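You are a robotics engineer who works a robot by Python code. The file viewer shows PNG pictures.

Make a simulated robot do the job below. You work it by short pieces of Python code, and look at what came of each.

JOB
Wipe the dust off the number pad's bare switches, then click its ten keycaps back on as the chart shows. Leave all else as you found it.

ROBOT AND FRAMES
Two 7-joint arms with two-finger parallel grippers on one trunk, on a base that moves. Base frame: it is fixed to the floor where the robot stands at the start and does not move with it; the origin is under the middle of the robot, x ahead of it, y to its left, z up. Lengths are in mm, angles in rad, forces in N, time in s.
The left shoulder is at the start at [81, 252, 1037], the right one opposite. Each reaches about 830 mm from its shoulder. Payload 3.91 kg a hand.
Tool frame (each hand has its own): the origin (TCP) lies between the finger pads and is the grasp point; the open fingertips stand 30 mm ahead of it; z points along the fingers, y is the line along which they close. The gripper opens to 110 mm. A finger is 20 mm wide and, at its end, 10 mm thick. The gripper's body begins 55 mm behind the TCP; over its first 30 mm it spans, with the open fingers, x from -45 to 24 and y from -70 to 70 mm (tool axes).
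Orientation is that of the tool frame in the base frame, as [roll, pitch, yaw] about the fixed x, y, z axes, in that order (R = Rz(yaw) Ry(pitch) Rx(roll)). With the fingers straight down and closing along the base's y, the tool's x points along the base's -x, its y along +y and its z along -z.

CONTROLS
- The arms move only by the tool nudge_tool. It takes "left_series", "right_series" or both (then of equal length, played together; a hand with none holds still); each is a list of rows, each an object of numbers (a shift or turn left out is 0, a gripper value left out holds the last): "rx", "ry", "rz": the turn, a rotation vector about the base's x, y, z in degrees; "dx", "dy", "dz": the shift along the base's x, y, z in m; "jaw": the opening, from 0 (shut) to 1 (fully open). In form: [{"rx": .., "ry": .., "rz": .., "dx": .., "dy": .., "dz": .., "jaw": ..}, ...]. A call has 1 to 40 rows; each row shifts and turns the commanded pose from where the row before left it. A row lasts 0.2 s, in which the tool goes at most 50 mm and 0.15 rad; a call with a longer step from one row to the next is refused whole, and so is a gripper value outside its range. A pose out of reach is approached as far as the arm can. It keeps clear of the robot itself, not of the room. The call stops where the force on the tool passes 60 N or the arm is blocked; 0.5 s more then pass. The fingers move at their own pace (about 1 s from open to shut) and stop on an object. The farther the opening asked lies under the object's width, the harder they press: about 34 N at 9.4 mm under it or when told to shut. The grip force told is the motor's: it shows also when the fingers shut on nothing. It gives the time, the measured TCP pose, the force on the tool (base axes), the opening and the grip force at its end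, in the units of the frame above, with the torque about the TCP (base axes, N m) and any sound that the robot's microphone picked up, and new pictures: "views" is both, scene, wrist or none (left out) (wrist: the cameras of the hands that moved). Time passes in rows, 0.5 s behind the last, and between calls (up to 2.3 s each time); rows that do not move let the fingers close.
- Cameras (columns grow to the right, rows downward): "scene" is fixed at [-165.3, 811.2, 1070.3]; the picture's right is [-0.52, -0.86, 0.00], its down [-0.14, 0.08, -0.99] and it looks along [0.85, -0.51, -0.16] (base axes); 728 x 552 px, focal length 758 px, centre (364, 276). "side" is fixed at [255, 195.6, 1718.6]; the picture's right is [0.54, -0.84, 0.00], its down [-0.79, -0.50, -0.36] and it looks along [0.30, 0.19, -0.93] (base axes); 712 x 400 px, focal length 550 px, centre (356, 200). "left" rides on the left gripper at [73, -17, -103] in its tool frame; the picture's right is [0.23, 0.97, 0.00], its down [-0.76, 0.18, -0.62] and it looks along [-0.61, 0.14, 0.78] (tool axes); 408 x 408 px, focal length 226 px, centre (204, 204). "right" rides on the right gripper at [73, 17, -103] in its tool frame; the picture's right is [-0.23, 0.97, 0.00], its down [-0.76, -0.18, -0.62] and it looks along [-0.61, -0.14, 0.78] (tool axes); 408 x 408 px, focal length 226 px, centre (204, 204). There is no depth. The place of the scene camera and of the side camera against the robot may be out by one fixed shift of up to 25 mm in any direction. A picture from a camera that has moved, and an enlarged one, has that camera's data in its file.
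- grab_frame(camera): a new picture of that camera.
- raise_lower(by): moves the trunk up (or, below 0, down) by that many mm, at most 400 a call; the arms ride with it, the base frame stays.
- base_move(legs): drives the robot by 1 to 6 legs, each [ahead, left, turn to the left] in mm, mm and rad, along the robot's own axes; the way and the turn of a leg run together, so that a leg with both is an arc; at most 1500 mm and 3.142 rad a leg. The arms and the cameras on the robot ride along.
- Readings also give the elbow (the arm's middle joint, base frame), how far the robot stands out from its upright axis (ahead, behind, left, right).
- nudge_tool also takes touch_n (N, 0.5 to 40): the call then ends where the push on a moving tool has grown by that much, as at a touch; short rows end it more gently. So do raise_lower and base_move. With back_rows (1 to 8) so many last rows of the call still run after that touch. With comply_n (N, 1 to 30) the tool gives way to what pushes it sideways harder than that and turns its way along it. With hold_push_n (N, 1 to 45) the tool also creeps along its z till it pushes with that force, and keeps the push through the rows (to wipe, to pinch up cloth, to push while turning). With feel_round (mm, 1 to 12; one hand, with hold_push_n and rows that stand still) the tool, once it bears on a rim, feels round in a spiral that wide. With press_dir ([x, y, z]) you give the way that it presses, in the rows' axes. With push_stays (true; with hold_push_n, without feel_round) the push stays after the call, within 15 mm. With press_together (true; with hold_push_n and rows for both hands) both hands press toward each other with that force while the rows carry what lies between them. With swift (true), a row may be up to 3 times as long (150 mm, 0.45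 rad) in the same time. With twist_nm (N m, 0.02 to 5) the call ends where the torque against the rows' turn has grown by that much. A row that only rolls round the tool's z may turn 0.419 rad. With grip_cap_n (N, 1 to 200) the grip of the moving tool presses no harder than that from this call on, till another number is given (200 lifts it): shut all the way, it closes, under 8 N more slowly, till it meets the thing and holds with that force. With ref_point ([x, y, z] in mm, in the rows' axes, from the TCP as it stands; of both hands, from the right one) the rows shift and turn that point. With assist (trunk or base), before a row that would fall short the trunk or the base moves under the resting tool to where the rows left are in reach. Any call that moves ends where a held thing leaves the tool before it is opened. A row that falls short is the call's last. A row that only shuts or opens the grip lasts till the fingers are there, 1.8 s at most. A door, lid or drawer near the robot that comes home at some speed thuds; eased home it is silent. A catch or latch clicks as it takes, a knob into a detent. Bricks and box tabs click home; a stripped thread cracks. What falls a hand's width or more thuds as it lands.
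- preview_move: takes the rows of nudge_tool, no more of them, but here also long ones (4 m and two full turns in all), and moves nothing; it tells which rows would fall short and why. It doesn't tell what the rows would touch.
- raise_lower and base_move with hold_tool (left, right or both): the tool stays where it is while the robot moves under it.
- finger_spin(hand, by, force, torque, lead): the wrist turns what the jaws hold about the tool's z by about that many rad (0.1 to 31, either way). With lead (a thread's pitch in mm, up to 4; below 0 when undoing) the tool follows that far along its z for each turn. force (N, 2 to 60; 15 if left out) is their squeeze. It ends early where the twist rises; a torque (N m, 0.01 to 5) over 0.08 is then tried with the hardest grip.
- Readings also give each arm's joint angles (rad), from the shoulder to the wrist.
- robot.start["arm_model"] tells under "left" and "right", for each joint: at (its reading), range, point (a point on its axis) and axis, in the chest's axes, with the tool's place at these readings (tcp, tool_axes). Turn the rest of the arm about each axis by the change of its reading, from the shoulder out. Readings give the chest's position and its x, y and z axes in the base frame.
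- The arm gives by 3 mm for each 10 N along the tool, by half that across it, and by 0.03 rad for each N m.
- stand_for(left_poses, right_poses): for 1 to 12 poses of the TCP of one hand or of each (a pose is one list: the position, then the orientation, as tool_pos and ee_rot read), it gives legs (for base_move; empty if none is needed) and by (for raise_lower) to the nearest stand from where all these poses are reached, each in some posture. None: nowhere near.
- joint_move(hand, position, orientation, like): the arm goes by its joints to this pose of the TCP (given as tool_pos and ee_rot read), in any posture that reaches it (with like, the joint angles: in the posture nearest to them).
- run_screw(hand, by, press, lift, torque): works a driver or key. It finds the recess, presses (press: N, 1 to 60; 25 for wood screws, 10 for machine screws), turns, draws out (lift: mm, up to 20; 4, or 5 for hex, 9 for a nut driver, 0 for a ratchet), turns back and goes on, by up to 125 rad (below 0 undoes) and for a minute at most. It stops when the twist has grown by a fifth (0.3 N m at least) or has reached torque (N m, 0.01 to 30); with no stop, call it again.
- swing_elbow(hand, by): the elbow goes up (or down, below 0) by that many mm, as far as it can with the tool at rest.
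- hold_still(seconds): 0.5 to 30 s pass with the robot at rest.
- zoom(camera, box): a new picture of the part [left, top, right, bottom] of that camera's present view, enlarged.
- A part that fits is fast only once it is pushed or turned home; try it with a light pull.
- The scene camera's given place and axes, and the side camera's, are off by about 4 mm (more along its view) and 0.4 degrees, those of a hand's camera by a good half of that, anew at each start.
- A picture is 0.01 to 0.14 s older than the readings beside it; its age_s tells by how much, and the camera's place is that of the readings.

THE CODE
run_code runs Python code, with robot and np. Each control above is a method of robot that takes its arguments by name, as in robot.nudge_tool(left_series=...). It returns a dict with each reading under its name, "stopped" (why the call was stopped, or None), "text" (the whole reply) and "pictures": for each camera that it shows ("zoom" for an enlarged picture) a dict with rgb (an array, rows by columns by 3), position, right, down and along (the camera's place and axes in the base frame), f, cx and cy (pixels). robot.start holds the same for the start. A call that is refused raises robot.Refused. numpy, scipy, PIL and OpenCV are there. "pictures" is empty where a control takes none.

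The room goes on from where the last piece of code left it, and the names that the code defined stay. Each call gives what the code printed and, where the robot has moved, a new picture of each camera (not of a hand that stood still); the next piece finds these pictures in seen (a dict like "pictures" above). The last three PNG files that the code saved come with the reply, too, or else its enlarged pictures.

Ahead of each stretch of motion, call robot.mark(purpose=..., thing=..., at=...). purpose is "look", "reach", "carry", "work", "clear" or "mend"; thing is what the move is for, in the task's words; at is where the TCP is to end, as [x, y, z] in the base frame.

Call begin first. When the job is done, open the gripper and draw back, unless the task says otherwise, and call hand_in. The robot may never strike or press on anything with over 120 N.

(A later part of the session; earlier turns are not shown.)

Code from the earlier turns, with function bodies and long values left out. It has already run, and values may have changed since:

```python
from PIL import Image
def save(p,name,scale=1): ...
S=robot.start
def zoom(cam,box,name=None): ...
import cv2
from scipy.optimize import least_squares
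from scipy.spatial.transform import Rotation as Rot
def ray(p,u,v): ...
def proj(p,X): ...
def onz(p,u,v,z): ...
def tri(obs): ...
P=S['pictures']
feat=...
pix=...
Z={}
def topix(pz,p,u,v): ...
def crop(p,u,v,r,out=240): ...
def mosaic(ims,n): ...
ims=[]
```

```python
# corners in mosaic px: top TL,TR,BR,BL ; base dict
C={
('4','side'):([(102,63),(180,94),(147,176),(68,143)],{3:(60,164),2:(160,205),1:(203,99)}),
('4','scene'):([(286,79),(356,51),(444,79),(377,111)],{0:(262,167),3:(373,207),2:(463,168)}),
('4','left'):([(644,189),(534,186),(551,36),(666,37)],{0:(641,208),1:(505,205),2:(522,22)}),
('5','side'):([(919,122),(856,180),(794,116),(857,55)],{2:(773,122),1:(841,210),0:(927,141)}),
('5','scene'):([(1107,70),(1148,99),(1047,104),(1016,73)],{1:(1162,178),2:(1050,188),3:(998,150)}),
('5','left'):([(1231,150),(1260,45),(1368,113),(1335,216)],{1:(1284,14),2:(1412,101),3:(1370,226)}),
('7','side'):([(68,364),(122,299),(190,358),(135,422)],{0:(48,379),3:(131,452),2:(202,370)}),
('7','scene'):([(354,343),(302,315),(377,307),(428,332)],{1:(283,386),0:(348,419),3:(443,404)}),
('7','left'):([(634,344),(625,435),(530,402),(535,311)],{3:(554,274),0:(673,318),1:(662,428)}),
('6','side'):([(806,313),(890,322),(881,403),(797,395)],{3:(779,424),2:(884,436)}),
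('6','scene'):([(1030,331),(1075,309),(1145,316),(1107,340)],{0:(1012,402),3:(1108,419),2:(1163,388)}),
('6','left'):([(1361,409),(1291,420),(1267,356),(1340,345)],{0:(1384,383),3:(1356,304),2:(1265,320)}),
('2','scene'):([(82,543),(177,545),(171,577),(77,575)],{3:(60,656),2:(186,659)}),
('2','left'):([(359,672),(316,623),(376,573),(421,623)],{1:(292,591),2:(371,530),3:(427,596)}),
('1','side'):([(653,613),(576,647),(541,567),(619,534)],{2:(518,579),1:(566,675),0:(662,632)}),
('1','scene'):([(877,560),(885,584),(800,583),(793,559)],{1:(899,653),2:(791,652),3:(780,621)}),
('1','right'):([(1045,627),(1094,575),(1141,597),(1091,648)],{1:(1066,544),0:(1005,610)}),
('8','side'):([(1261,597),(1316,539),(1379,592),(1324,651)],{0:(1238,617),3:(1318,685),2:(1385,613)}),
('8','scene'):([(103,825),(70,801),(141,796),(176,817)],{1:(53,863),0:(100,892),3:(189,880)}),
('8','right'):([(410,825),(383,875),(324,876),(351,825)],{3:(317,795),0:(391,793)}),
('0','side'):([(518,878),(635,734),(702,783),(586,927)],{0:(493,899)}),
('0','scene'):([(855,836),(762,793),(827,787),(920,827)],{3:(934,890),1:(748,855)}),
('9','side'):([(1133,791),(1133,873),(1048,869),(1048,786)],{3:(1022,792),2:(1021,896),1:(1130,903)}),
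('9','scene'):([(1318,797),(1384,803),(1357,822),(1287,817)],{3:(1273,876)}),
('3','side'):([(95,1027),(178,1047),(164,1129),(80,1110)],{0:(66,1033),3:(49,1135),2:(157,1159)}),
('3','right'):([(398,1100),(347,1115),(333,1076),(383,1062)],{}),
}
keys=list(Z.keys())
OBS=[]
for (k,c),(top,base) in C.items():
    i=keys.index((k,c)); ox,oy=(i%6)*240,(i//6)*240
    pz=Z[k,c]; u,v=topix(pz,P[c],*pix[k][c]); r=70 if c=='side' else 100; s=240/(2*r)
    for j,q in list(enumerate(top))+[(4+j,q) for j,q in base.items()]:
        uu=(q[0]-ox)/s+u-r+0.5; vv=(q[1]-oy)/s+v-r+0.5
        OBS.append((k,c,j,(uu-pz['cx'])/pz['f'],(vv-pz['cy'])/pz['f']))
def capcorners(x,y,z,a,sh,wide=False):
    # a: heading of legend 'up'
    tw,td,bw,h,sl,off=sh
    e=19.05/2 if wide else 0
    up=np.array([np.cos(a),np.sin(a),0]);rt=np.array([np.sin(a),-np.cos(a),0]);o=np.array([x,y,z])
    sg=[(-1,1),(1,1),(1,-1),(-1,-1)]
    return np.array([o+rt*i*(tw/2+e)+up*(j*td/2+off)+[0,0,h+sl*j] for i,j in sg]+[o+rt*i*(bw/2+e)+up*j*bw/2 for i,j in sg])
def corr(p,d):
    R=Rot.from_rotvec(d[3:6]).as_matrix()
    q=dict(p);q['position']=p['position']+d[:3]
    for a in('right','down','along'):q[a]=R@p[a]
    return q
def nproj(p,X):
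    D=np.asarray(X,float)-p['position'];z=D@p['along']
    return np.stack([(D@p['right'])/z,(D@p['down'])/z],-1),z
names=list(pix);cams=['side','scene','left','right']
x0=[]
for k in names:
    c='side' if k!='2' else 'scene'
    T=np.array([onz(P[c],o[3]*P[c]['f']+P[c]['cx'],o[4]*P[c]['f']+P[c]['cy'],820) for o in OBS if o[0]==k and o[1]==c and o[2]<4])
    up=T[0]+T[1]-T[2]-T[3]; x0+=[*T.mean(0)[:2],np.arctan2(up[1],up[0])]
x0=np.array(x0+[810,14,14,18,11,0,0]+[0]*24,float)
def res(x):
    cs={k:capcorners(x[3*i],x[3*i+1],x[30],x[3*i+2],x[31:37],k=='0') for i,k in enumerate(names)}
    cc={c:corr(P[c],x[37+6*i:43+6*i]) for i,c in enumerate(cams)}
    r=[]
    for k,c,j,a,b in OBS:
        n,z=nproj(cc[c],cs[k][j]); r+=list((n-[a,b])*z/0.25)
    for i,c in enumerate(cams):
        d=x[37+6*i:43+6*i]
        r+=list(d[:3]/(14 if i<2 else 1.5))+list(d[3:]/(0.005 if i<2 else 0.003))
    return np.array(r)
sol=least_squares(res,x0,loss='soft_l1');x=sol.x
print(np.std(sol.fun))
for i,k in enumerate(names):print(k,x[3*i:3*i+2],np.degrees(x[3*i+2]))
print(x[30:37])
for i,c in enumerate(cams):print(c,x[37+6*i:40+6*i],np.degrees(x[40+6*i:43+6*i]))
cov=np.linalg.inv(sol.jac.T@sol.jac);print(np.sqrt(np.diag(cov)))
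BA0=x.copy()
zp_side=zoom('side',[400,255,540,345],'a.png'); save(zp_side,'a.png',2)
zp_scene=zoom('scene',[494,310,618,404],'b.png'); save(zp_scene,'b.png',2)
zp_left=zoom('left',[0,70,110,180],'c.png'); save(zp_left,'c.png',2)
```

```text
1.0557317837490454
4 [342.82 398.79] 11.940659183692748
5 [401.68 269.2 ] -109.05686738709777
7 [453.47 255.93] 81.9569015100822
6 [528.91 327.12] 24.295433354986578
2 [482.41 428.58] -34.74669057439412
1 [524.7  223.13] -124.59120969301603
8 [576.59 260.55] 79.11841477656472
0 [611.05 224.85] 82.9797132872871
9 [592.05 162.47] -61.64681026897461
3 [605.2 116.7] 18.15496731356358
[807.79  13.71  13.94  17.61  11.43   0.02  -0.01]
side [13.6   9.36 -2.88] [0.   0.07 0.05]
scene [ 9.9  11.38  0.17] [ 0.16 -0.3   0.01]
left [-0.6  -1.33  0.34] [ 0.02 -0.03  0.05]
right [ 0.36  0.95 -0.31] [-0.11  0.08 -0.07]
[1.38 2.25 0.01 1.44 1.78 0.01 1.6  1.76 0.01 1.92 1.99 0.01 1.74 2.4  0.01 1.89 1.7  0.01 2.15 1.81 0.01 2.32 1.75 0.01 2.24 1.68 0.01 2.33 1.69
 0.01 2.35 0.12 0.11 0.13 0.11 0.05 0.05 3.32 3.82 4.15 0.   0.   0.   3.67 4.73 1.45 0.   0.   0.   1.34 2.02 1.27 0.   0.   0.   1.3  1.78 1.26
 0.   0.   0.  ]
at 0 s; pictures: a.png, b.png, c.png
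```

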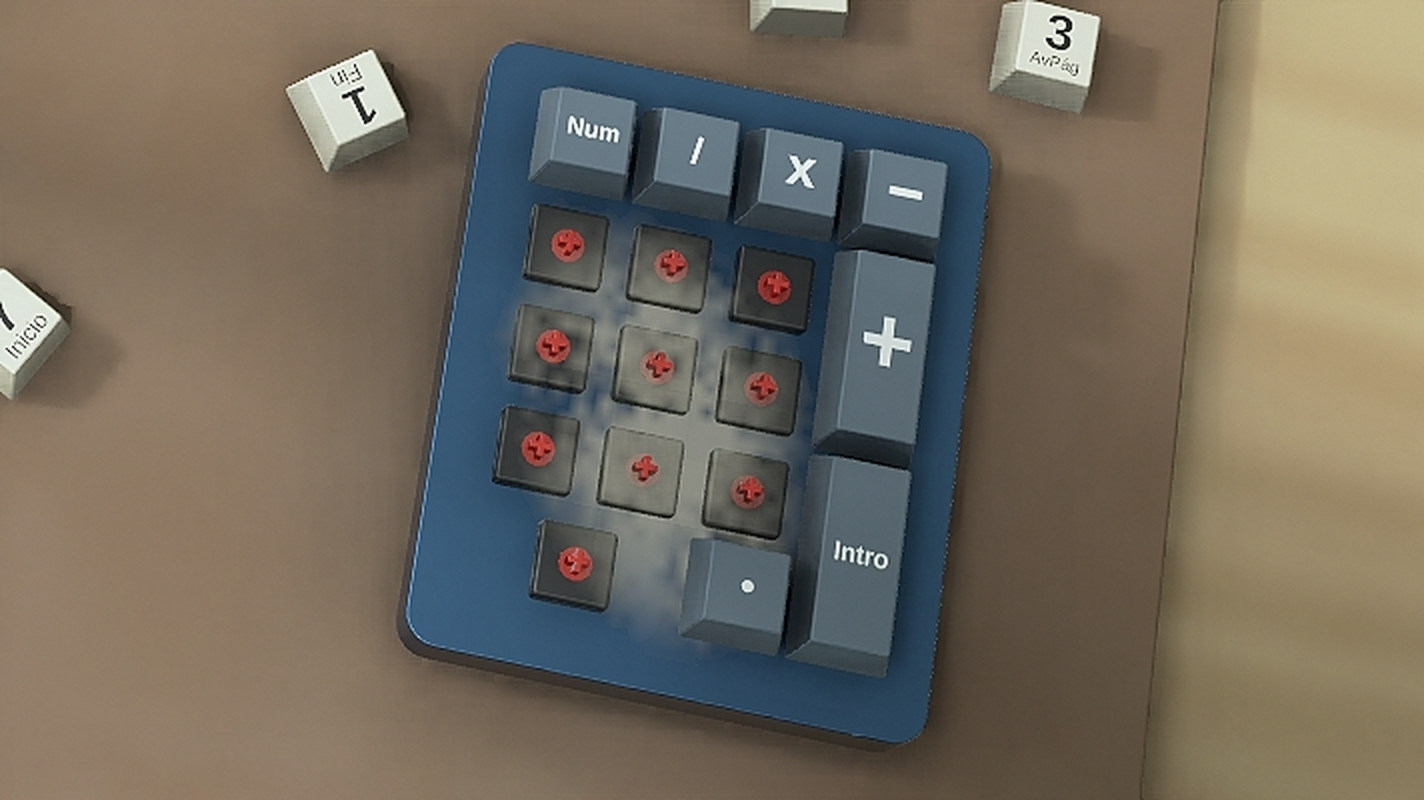

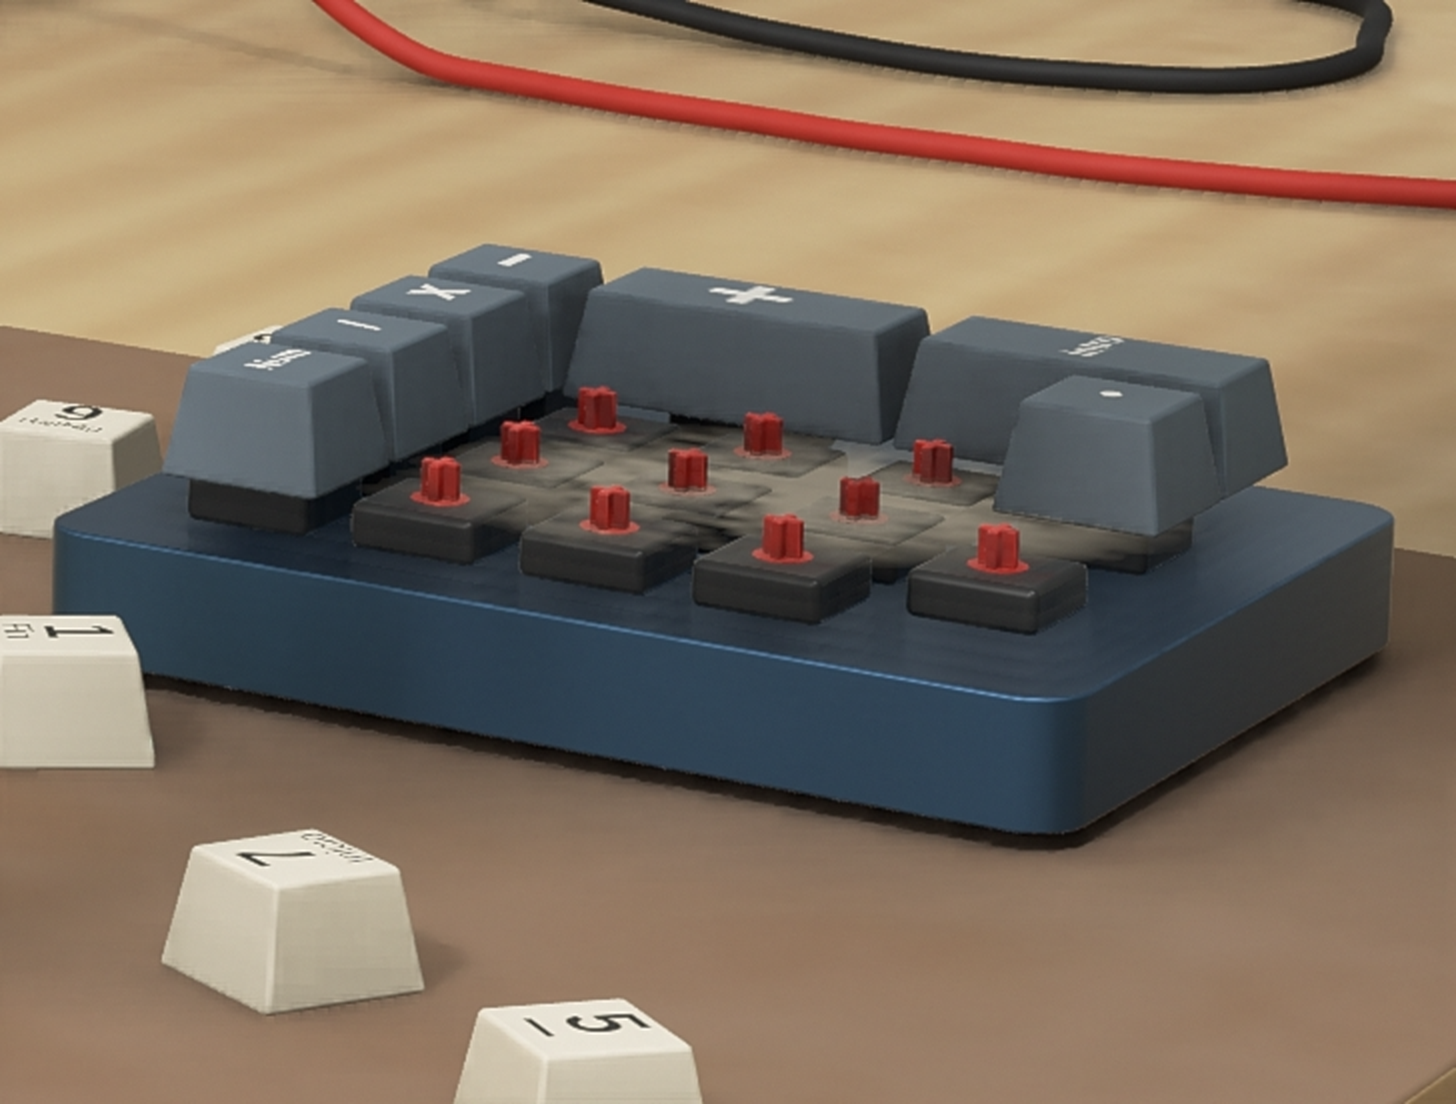

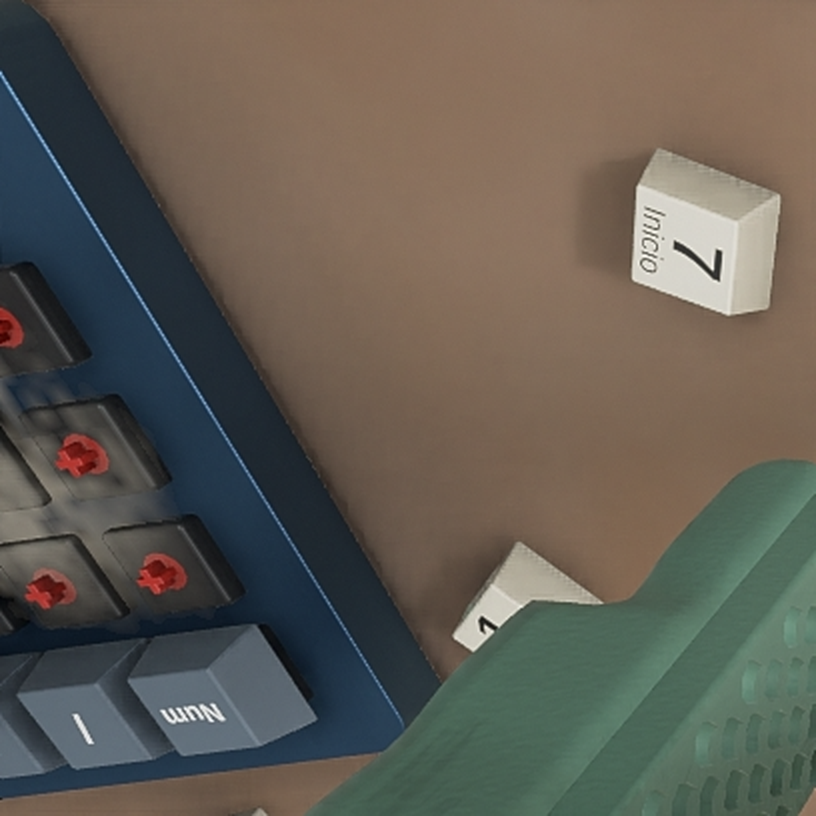

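```python
grid={'7':(-1,1),'8':(0,1),'9':(1,1),'4':(-1,0),'5':(0,0),'6':(1,0),'1':(-1,-1),'2':(0,-1),'3':(1,-1),'0':(-.5,-2),'Num':(-1,2),'/':(0,2),'X':(1,2),'-':(2,2),'.':(1,-2)}
st={'side':(zp_side,{'7':(569,243),'8':(673,264),'9':(776,285),'4':(555,344),'5':(659,365),'6':(763,386),'1':(539,446),'2':(645,467),'3':(750,489),'0':(576,561)}),
'scene':(zp_scene,{'7':(441,461),'8':(520,425),'9':(597,391),'4':(610,490),'5':(687,452),'6':(762,416),'1':(784,519),'2':(859,480),'3':(933,443),'0':(998,528)}),
'left':(zp_left,{'7':(153,579),'8':(41,592),'4':(74,459)})}
fc={'side':{'Num':{0:(555,87),1:(637,101),2:(627,180),3:(545,163)},'-':{0:(869,149),1:(947,164),2:(938,243),3:(858,228)},'.':{0:(707,538),1:(790,554),2:(780,635),3:(696,619)}},
'scene':{'Num':{0:(194,368),3:(313,386),2:(367,358),1:(252,342),4:(161,474),7:(316,498)},'.':{0:(1023,398),3:(1155,418),2:(1200,394),1:(1072,376),4:(993,510),7:(1156,536),6:(1222,501)}},
'left':{'Num':{0:(259,746),1:(178,755),2:(128,676),3:(210,665),7:(258,624),4:(316,718)}}}
POBS=[]
for c,(pz,d) in st.items():
    for k,q in d.items(): POBS.append((k,c,-1,((q[0]+.5)/2-pz['cx'])/pz['f'],((q[1]+.5)/2-pz['cy'])/pz['f']))
    for k,dd in fc[c].items():
        for j,q in dd.items(): POBS.append((k,c,j,((q[0]+.5)/2-pz['cx'])/pz['f'],((q[1]+.5)/2-pz['cy'])/pz['f']))
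def padpt(pp,r,u,z=0):
    a=pp[2];return np.array([pp[0]+u*np.cos(a)+r*np.sin(a),pp[1]+u*np.sin(a)-r*np.cos(a),z])
def res2(x):
    r=list(res(x[:61]));pp=x[61:]
    cc={c:corr(P[c],x[37+6*i:43+6*i]) for i,c in enumerate(cams)}
    for k,c,j,a,b in POBS:
        X=padpt(pp,grid[k][0]*pp[5],grid[k][1]*pp[5],pp[3])
        if j>=0: X=capcorners(X[0],X[1],pp[4],pp[2],x[31:37])[j]
        n,z=nproj(cc[c],X); r+=list((n-[a,b])*z/0.25)
    r.append((pp[5]-19.05)/0.05)
    return np.array(r)
sol=least_squares(res2,np.r_[BA0,500,140,0.4,830,828,19.05],loss='soft_l1');x=sol.x
print(np.std(sol.fun))
for i,k in enumerate(names):print(k,x[3*i:3*i+2],np.degrees(x[3*i+2]))
print(x[30:37]);print('pad',x[61:],np.degrees(x[63]))
for i,c in enumerate(cams):print(c,x[37+6*i:40+6*i],np.degrees(x[40+6*i:43+6*i]))
BA1=x.copy()
DC={c:x[37+6*i:43+6*i].copy() for i,c in enumerate(cams)}
cS=corr(P['side'],DC['side']);cC=corr(P['scene'],DC['scene']);cL=corr(P['left'],DC['left'])
a=corr(zp_side,DC['side']);b=corr(zp_scene,DC['scene'])
print('housing',tri([(a,532/2,590/2),(b,1034/2,595/2)]),tri([(a,541/2,520/2),(b,908/2,575/2)]))
for n,s_,c_ in [('chart BL',(205,142),(106,458)),('chart BR',(431,183),(386,360)),('chart TR',(468,20),(301,160)),('cloth corner',(140,153),(6,522)),('matA',(257,325),(513,471))]:
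    print(n,tri([(cS,*s_),(cC,*c_)]))
zc_side=zoom('side',[115,58,235,162]);save(zc_side,'a.png',2)
zc_scene=zoom('scene',[0,390,150,535]);save(zc_scene,'b.png',2)
```

```text
1.0834820021512845
4 [342.68 398.79] 11.950751355486242
5 [401.59 269.05] -109.08942654254889
7 [453.42 255.8 ] 81.97004431696877
6 [528.91 327.06] 24.33357819016095
2 [482.38 428.57] -34.78866886205992
1 [524.66 222.99] -124.63249074753863
8 [576.6  260.46] 79.1250440096249
0 [611.05 224.75] 82.98079595880506
9 [592.05 162.32] -61.59803189917674
3 [605.22 116.55] 18.188042804596193
[807.49  13.81  14.    17.62  11.48   0.03  -0.03]
pad [507.51 151.53   0.36 832.13 828.59  19.04] 20.785539536687374
side [13.97  8.34 -2.54] [0.05 0.11 0.07]
scene [ 9.33 11.67  0.14] [ 0.18 -0.31  0.  ]
left [-0.51 -1.09  0.37] [-0.04  0.02  0.04]
right [ 0.28  0.78 -0.34] [-0.13  0.09 -0.07]
housing (array([460.43, 150.78, 827.74]), array([0.34, 0.34])) (array([472.44, 155.67, 827.7 ]), array([0.07, 0.07]))
chart BL (array([507.85, 690.56, 807.02]), array([0.47, 0.47]))
chart BR (array([662.78, 297.76, 803.03]), array([0.29, 0.29]))
chart TR (array([ 799.27,  351.46, 1065.36]), array([2.18, 2.18]))
cloth corner (array([426.5 , 779.17, 805.22]), array([1.38, 1.38]))
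matA (array([290.83, 410.76, 811.1 ]), array([0.37, 0.37]))
at 0 s; pictures: a.png, b.png
```

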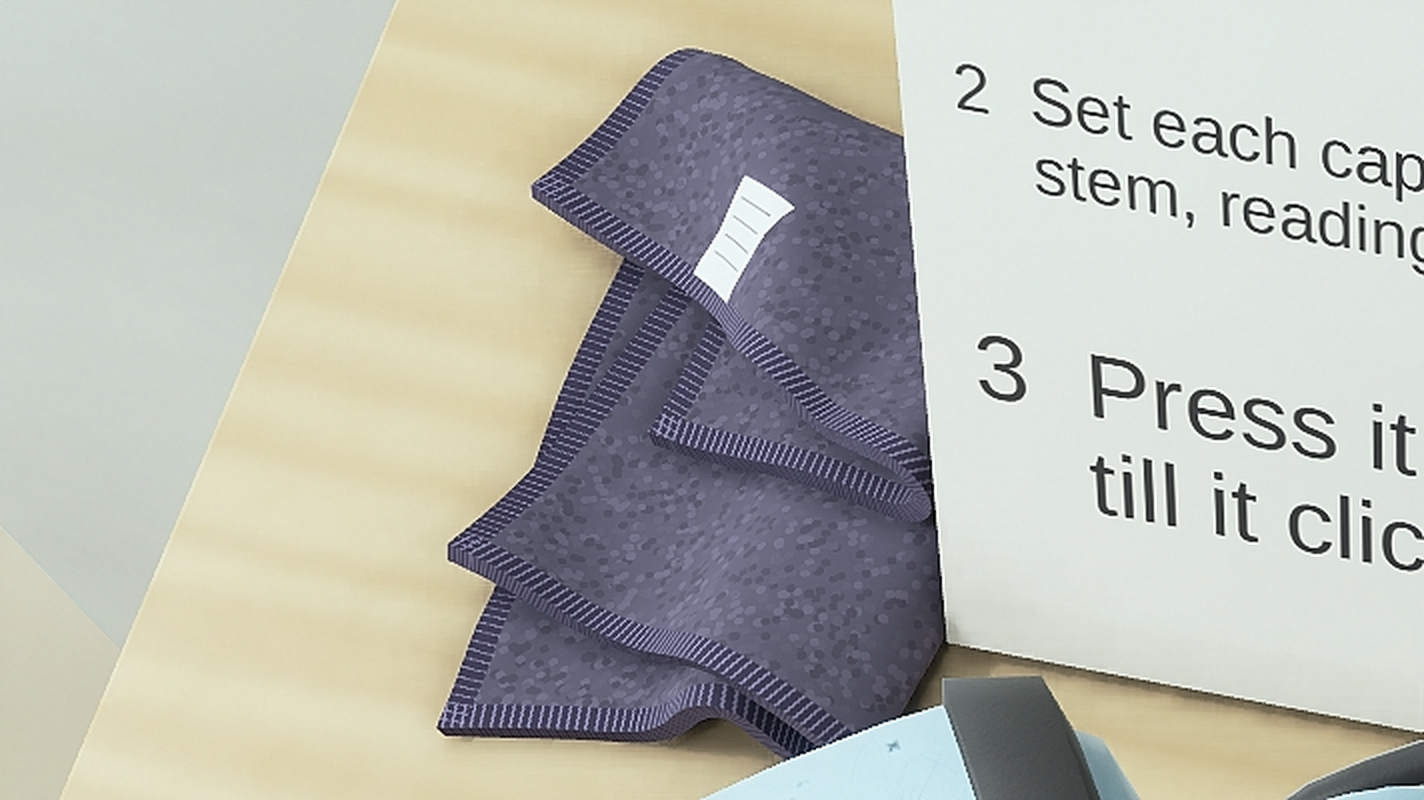

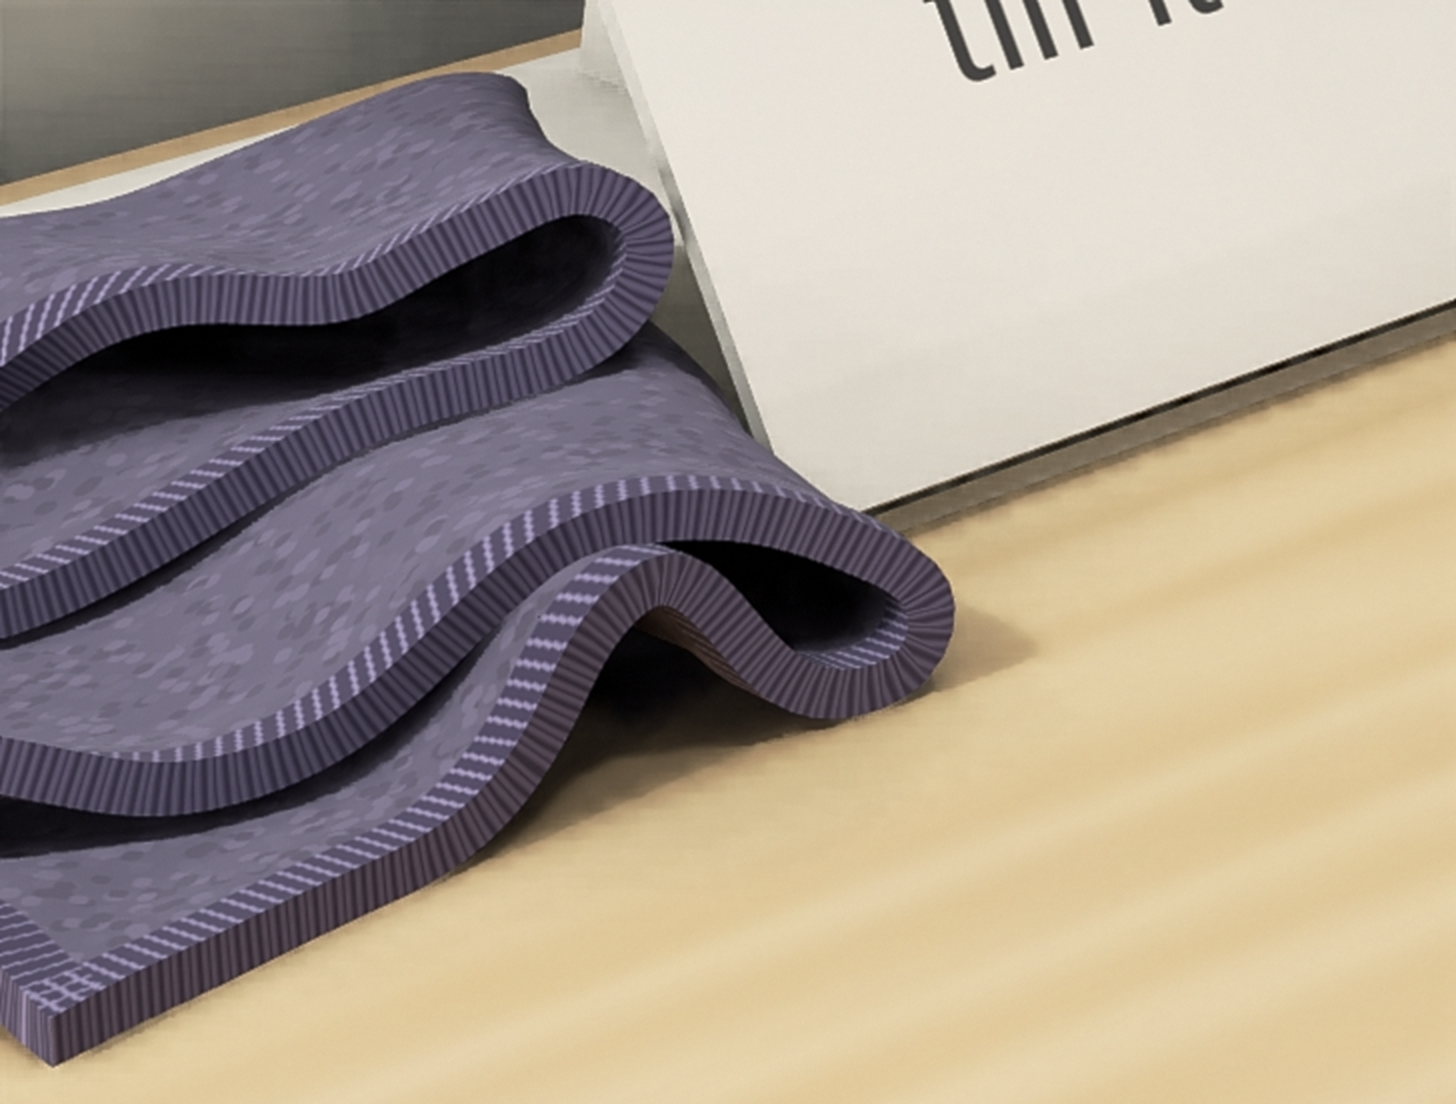

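```python
TH=np.radians(21.5);EA=np.array([np.cos(TH),np.sin(TH),0]);EL=np.array([-np.sin(TH),np.cos(TH),0]);EZ=np.array([0,0,1.])
def T(a,l,z): return EA*a+EL*l+EZ*z
def toT(X): return np.array([X@EA,X@EL,X[2]])
def ortho(p,a0,a1,l0,l1,z,s=1,g=50):
    aa,ll=np.meshgrid(np.arange(a1,a0,-1/s),np.arange(l1,l0,-1/s),indexing='ij')
    X=aa[...,None]*EA+ll[...,None]*EL+EZ*z
    uv=(proj(p,X)-0.5).astype('float32')
    im=cv2.remap(np.ascontiguousarray(p['rgb']).astype('uint8'),uv[...,0],uv[...,1],cv2.INTER_LINEAR)
    if g:
        for a in range(int(np.ceil(a0/g))*g,int(a1),g):
            y=int((a1-a)*s);cv2.line(im,(0,y),(im.shape[1],y),(255,255,0),1);cv2.putText(im,str(a),(0,y-2),0,0.4,(255,0,0),1)
        for l in range(int(np.ceil(l0/g))*g,int(l1),g):
            x_=int((l1-l)*s);cv2.line(im,(x_,0),(x_,im.shape[0]),(255,255,0),1);cv2.putText(im,str(l),(x_+2,10),0,0.4,(255,0,0),1)
    return im
Image.fromarray(np.vstack([ortho(c,350,950,-500,750,802,0.8,100) for c in (cS,cC,cL)])).save('a.png')
a=corr(zc_side,DC['side']);b=corr(zc_scene,DC['scene'])
Image.fromarray(ortho(a,650,860,420,620,818,4,20)).save('b.png')
for n,s_,c_ in [('corner',(440,722),(55,1015)),('ridge1',(712,703),(665,550)),('loop',(930,510),(670,240)),('ridge2',(715,660),(640,490))]:
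    X,e=tri([(a,s_[0]/2,s_[1]/2),(b,c_[0]/2,c_[1]/2)]);print(n,toT(X),e)
print(toT(np.array([507.85, 690.56, 807.02])),toT(np.array([662.78, 297.76, 803.03])),toT(np.array([799.27,  351.46, 1065.36])),toT(np.array([507.5,151.5,832])))
```

```text
corner [683.37 568.85 804.76] [0.29 0.29]
ridge1 [691.67 496.59 825.78] [0.75 0.75]
loop [746.75 458.18 836.51] [0.79 0.79]
ridge2 [699.18 495.78 831.07] [2.12 2.12]
[725.6  456.38 807.02] [725.79  34.13 803.03] [ 872.47   34.07 1065.36] [527.71 -45.04 832.  ]
at 0 s; pictures: a.png, b.png
```

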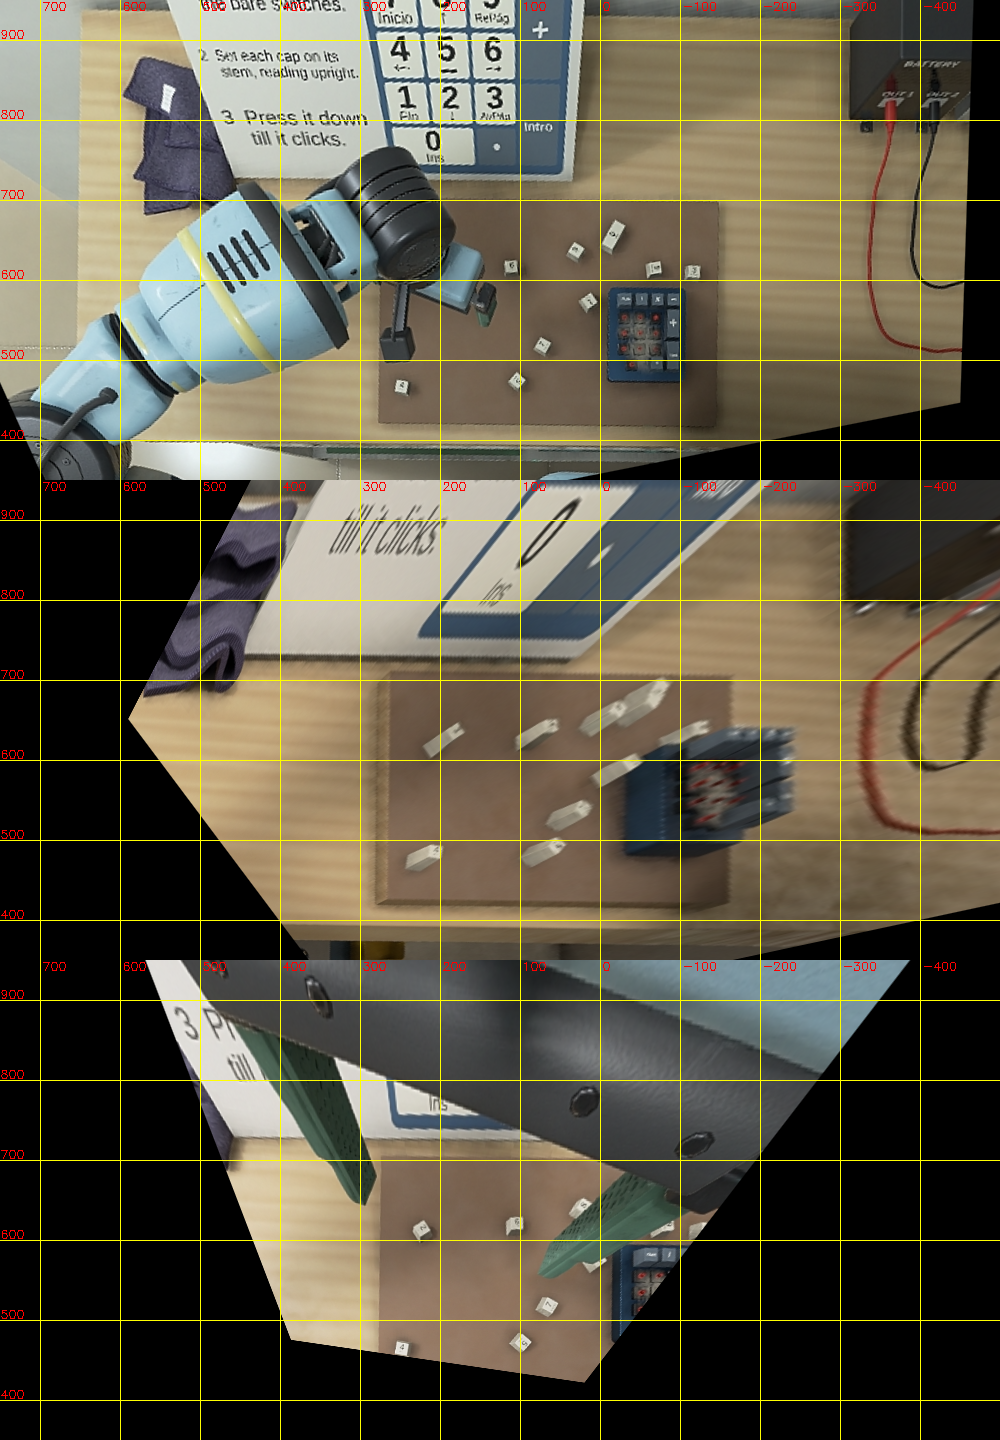

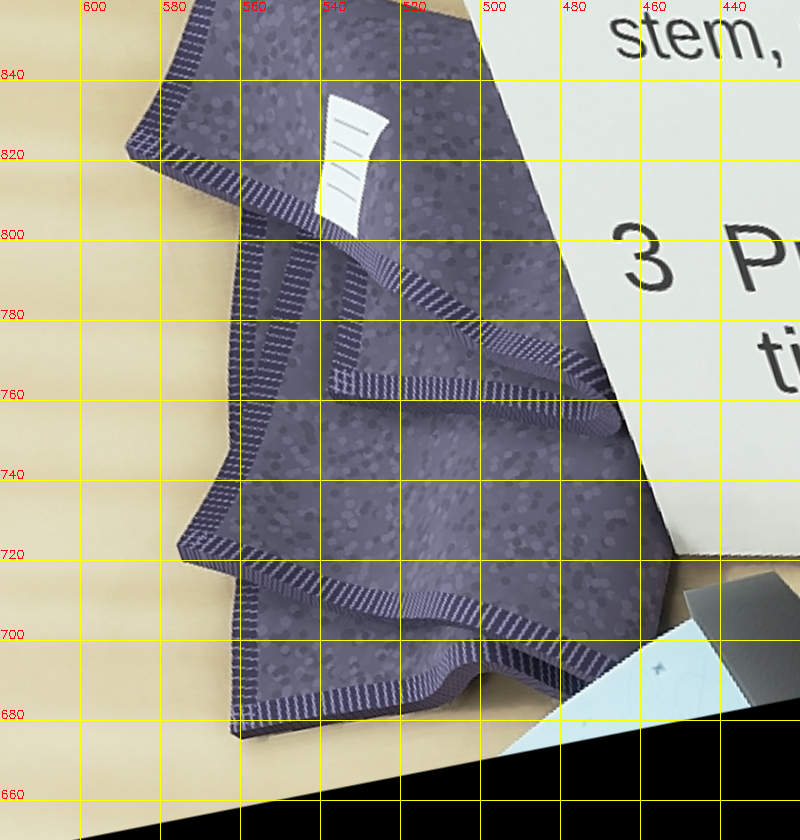

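```python
R0=np.diag([-1.,1,-1])
def Rpsi(deg): return Rot.from_euler('z',deg,degrees=True).as_matrix()@R0
last=dict(S)
def upd(r):
    for k,v in r.items(): last[k]=v
    return r
def pose(h='left'):
    return np.array(last[h+'_tool_pos'],float),Rot.from_euler('xyz',last[h+'_ee_rot']).as_matrix()
def psi_of(R): return np.degrees(np.arctan2(-R[1,0],-R[0,0]))
def mkrows(ps,Rs,jaws=None):
    rows=[]
    for i in range(1,len(ps)):
        d=(ps[i]-ps[i-1])/1000;rv=Rot.from_matrix(Rs[i]@Rs[i-1].T).as_rotvec(degrees=True)
        row=dict(dx=float(d[0]),dy=float(d[1]),dz=float(d[2]),rx=float(rv[0]),ry=float(rv[1]),rz=float(rv[2]))
        if jaws is not None and jaws[i] is not None: row['jaw']=float(np.clip(jaws[i]/110,0,1))
        rows.append(row)
    return rows
def path(wps,h='left',step=35,astep=7.5,start=None,smooth=True):
    """wps: list of (pos,R or None,jaw mm or None); rounded corners, eased ends"""
    p,R=pose(h) if start is None else start
    P_=[p];R_=[R];J_=[None];U=[0]
    for q,Q,j in wps:
        q=np.array(q,float);Q=R_[-1] if Q is None else Q
        ang=np.degrees(Rot.from_matrix(Q@R_[-1].T).magnitude())
        U.append(U[-1]+max(np.linalg.norm(q-P_[-1])/step,ang/astep,1e-3));P_.append(q);R_.append(Q);J_.append(j)
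    U=np.array(U);L=U[-1]
    n=int(np.ceil(L+(1.0 if smooth else 0)-1e-6));n=max(n,1)
    w=np.ones(n)
    if smooth and n>2: w[0]=w[-1]=0.5
    us=np.r_[0,np.cumsum(w)]/w.sum()*L
    def at(u):
        u=np.clip(u,0,L);i=min(max(np.searchsorted(U,u),1),len(U)-1);t=(u-U[i-1])/(U[i]-U[i-1])
        return P_[i-1]+t*(P_[i]-P_[i-1]),Rot.from_rotvec(t*Rot.from_matrix(R_[i]@R_[i-1].T).as_rotvec()).as_matrix()@R_[i-1],J_[i]
    ps=[];Rs=[];js=[]
    for u in us:
        a_,b_,c_=at(u);m=min(u,L-u,0.6) if smooth else 0
        if m>0: a_=np.mean([at(u+t)[0] for t in np.linspace(-m,m,7)],0)
        ps.append(a_);Rs.append(b_);js.append(c_)
    return mkrows(ps,Rs,js)
def show(r,h='left'):
    p,R=pose(h)
    print('t',r.get('clock'),'stopped',r['stopped'],'| pos',p,'T',toT(p),'psi %.2f'%psi_of(R),'z-axis',np.round(R[:,2]*1000),'| F',r[h+'_ft_force'],'M',r[h+'_wrist_torque'],'w',r[h+'_gripper_width'],'g',r[h+'_gripper_force'])
    std=set(S.keys())
    for k,v in r.items():
        if k not in std: print('   ',k,':',v)
def go(wps,h='left',step=35,astep=7.5,smooth=True,extra=[],**kw):
    rows=path(wps,h,step,astep,smooth=smooth)+extra
    r=upd(robot.nudge_tool(**{h+'_series':rows},**kw));show(r,h);return r
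def prev(wps,h='left',**kw):
    rows=path(wps,h,**kw);print(len(rows),robot.preview_move(**{h+'_series':rows})['text'])
prev([(T(620,440,975),Rpsi(21.5),70),(T(720,510,920),None,None),(T(720,510,835),None,None)])
prev([(T(620,440,975),Rpsi(-30),70),(T(770,520,920),Rpsi(-68.5),None),(T(770,520,835),None,None)])
prev([(T(620,440,975),Rpsi(70),70),(T(770,520,920),Rpsi(111.5),None),(T(770,520,835),None,None)])
```

```text
15 every row is in reach
17 left hand would fall short: row 13, 14 (row 13: the arm is stretched; short by 16.0 mm and 0.052 rad; no clear posture reaches the last pose from here; it does with the base 71.0 mm ahead and 71.0 to the left; it does with the tool turned by [0.489, -0.209, 0.0] rad about the base axes; with assist the robot looks for a place from which the rows are in reach)
19 left hand would fall short: row 15, 16 (row 15: the arm is stretched; short by 15.0 mm and 0.052 rad; no clear posture reaches the last pose from here; it does with the base 71.0 mm ahead and 71.0 to the left; it does with the tool turned by [0.489, -0.209, 0.0] rad about the base axes; with assist the robot looks for a place from which the rows are in reach)
at 0 s; pictures: scene, side
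```

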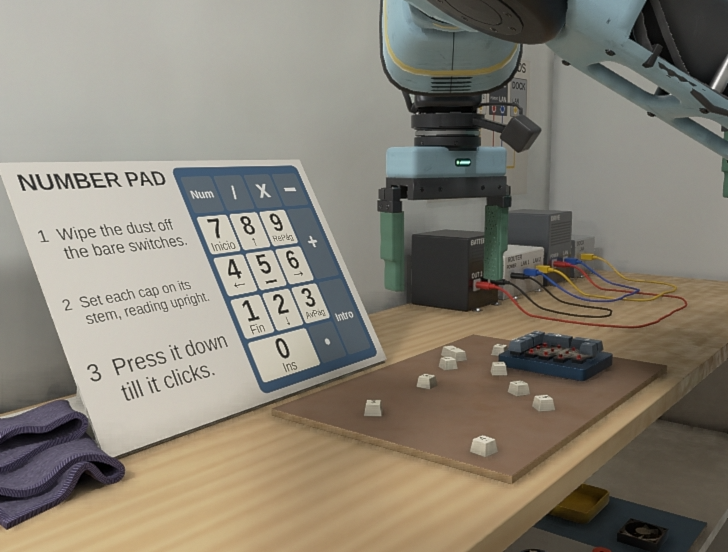

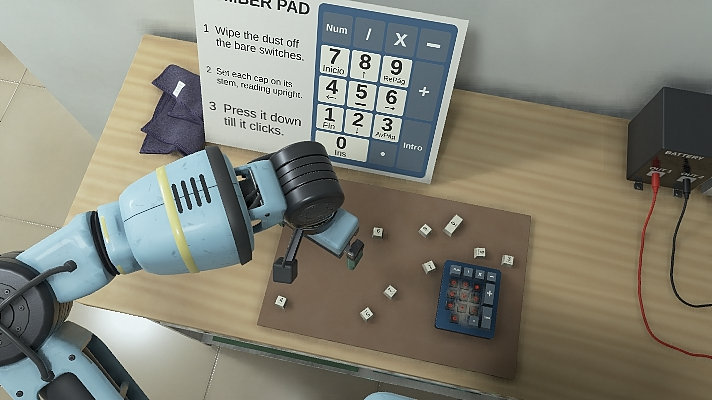

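```python
robot.mark(purpose='reach',thing='cloth',at=T(725,510,835).tolist())
r=go([(T(630,420,965),Rpsi(21.5),75)])
```

```text
t 2.4 stopped None | pos [432.4 622.4 965.6] T [630.42 420.62 965.6 ] psi 21.35 z-axis [    2.    -1. -1000.] | F [0.6, 0.3, 0.2] M [-0.03, -0.01, 0.02] w 74.9 g 0.0
    left joints allow a turn about the tool's z of : [3.316, -3.142]
at 2 s; pictures: scene, left, side
```

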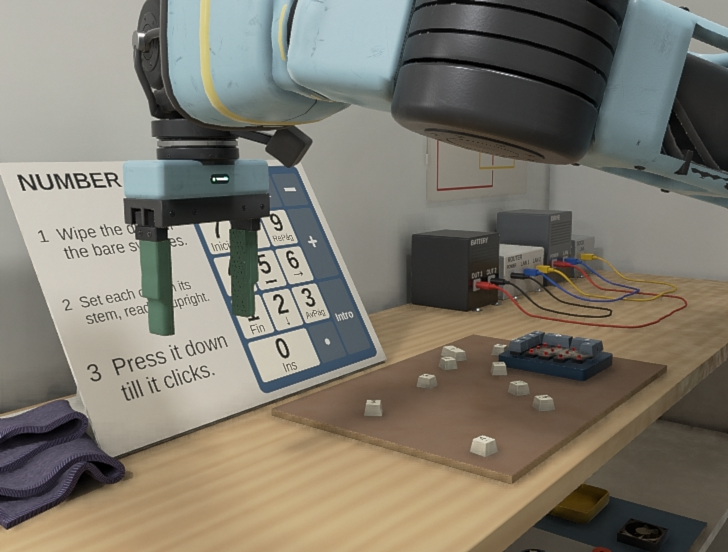

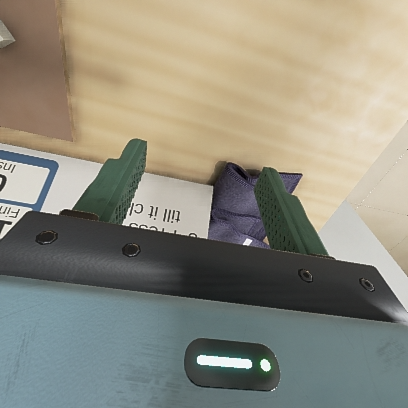

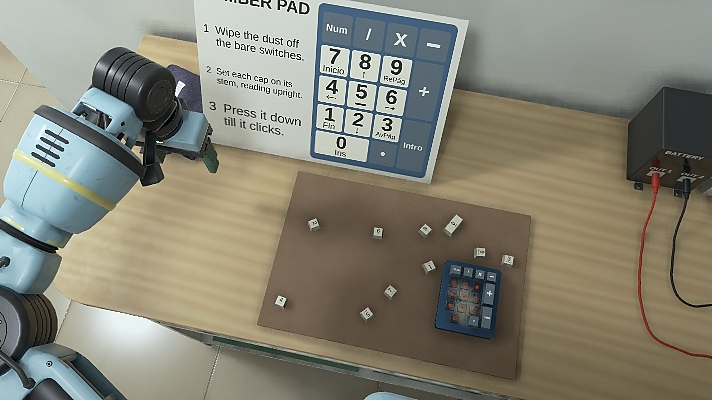

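```python
zc_left=zoom('left',[190,140,320,270]);save(zc_left,'a.png',2.5)
zf1=zoom('scene',[110,150,300,345]);save(zf1,'b.png',2); pose1=pose()
Z['2','side']=zoom('side',[313-59,225-33,313+59,225+33],'c.png')
print(last['text'])
```

```text
clock: 2.4
left_tool_pos: [432.4, 622.4, 965.6]
left_ee_rot: [-3.14, 0.001, -2.769]
left_ft_force: [0.6, 0.3, 0.2]
left_wrist_torque: [-0.03, -0.01, 0.02]
left_gripper_width: 74.9
left_gripper_force: 0.0
left_joint angles: [0.361, 1.822, 0.297, 1.424, 1.805, -1.663, 0.302]
left_elbow: [130.7, 572.7, 1118.9]
right_tool_pos: [365.0, -31.4, 1051.3]
right_ee_rot: [-3.141, 0.0, 3.14]
right_ft_force: [-0.8, 0.5, 0.6]
right_wrist_torque: [0.02, -0.03, 0.05]
right_gripper_width: 110.2
right_gripper_force: 0.0
right_joint angles: [2.354, 0.257, -1.112, 1.936, -1.187, 1.96, -1.339]
right_elbow: [401.5, -310.8, 1115.0]
left joints allow a turn about the tool's z of: [3.316, -3.142]
trunk travel left (down, up): [-298.0, 217.0]
robot x, y, heading: [-1.1, -0.1, 0.003]
stands out: [480.0, 316.0, 684.0, 376.0]
chest position: [64.4, 0.2, 1047.6]
chest axes: [[0.8316, 0.0, -0.5553], [0.0, 1.0, 0.0], [0.5553, 0.0, 0.8316]]
at 2 s; pictures: a.png, b.png, c.png
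```

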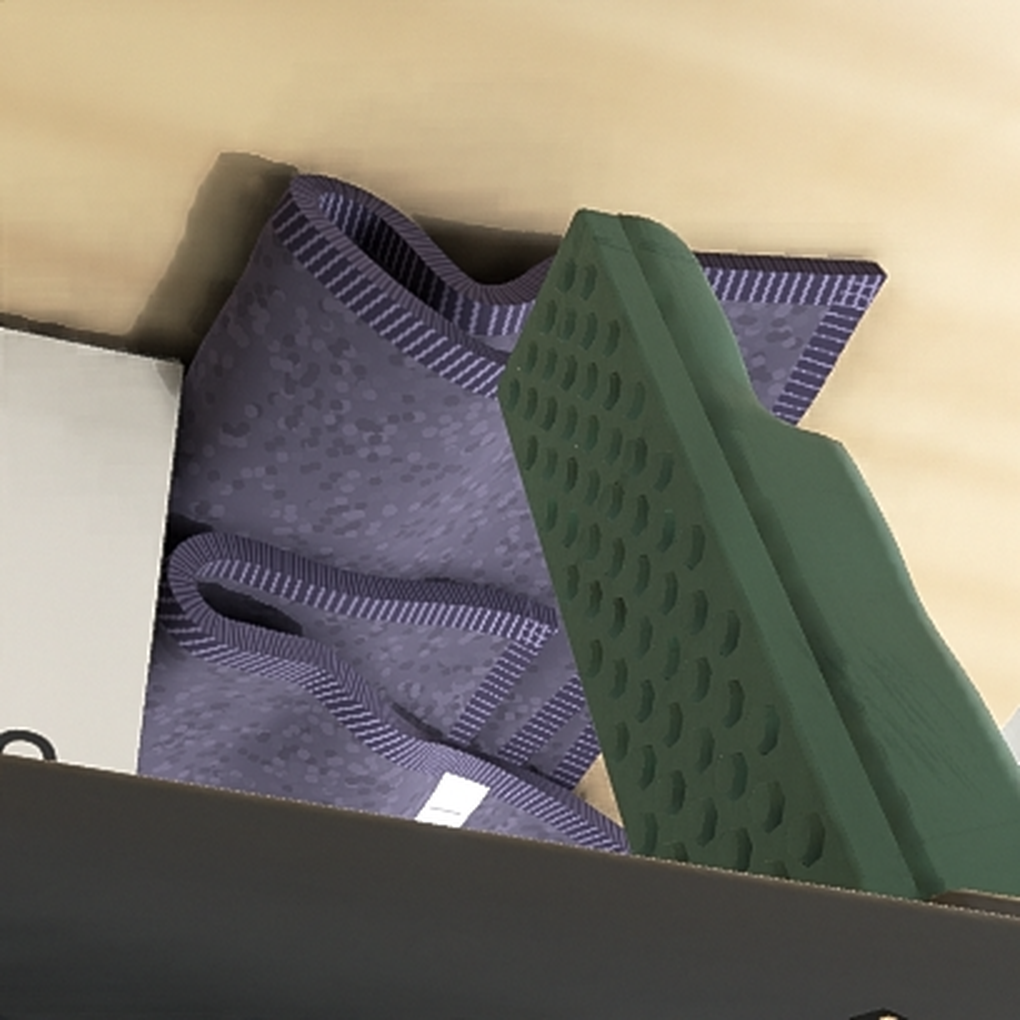

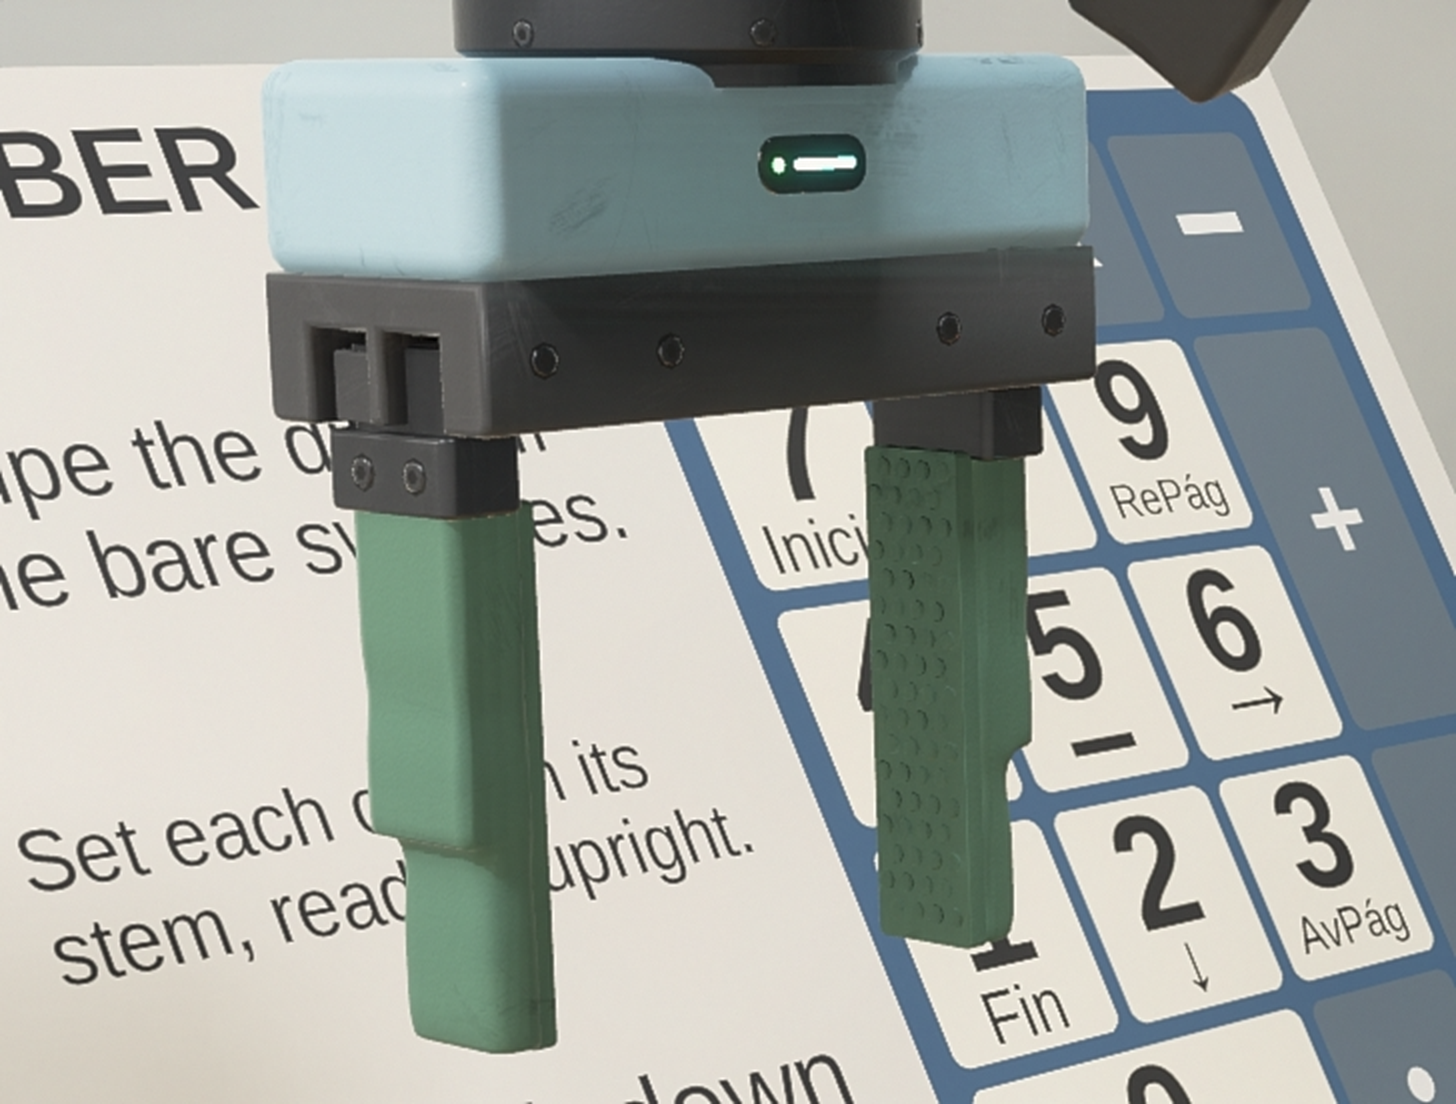

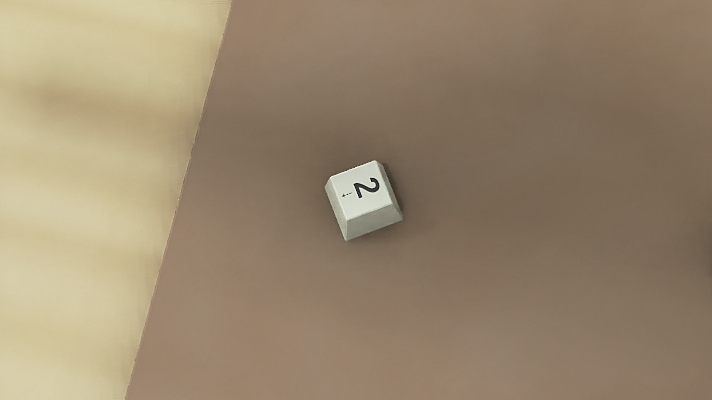

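```python
robot.mark(purpose='reach',thing='cloth',at=T(720,504,839).tolist())
r=go([(T(716,503,905),Rpsi(21.5),48),(T(720,504,866),None,None)])
r=go([(T(720,504,836),None,None)],step=5,smooth=False,touch_n=6)
zoom('scene',[0,370,200,535],'a.png')
```

```text
t 4.0 stopped None | pos [484.4 732.2 865.3] T [719.05 503.72 865.3 ] psi 21.92 z-axis [    3.    -2. -1000.] | F [0.2, 0.0, 0.3] M [-0.01, 0.02, -0.01] w 48.2 g 0.1
    left joints allow a turn about the tool's z of : [2.793, -3.316]
t 6.0 stopped None | pos [485.3 734.1 836.7] T [720.58 505.16 836.7 ] psi 21.92 z-axis [    3.    -2. -1000.] | F [0.6, 0.5, 1.2] M [0.01, -0.01, 0.0] w 48.2 g 0.1
    left joints allow a turn about the tool's z of : [2.793, -3.316]
at 6 s; pictures: scene, left, side, a.png
```

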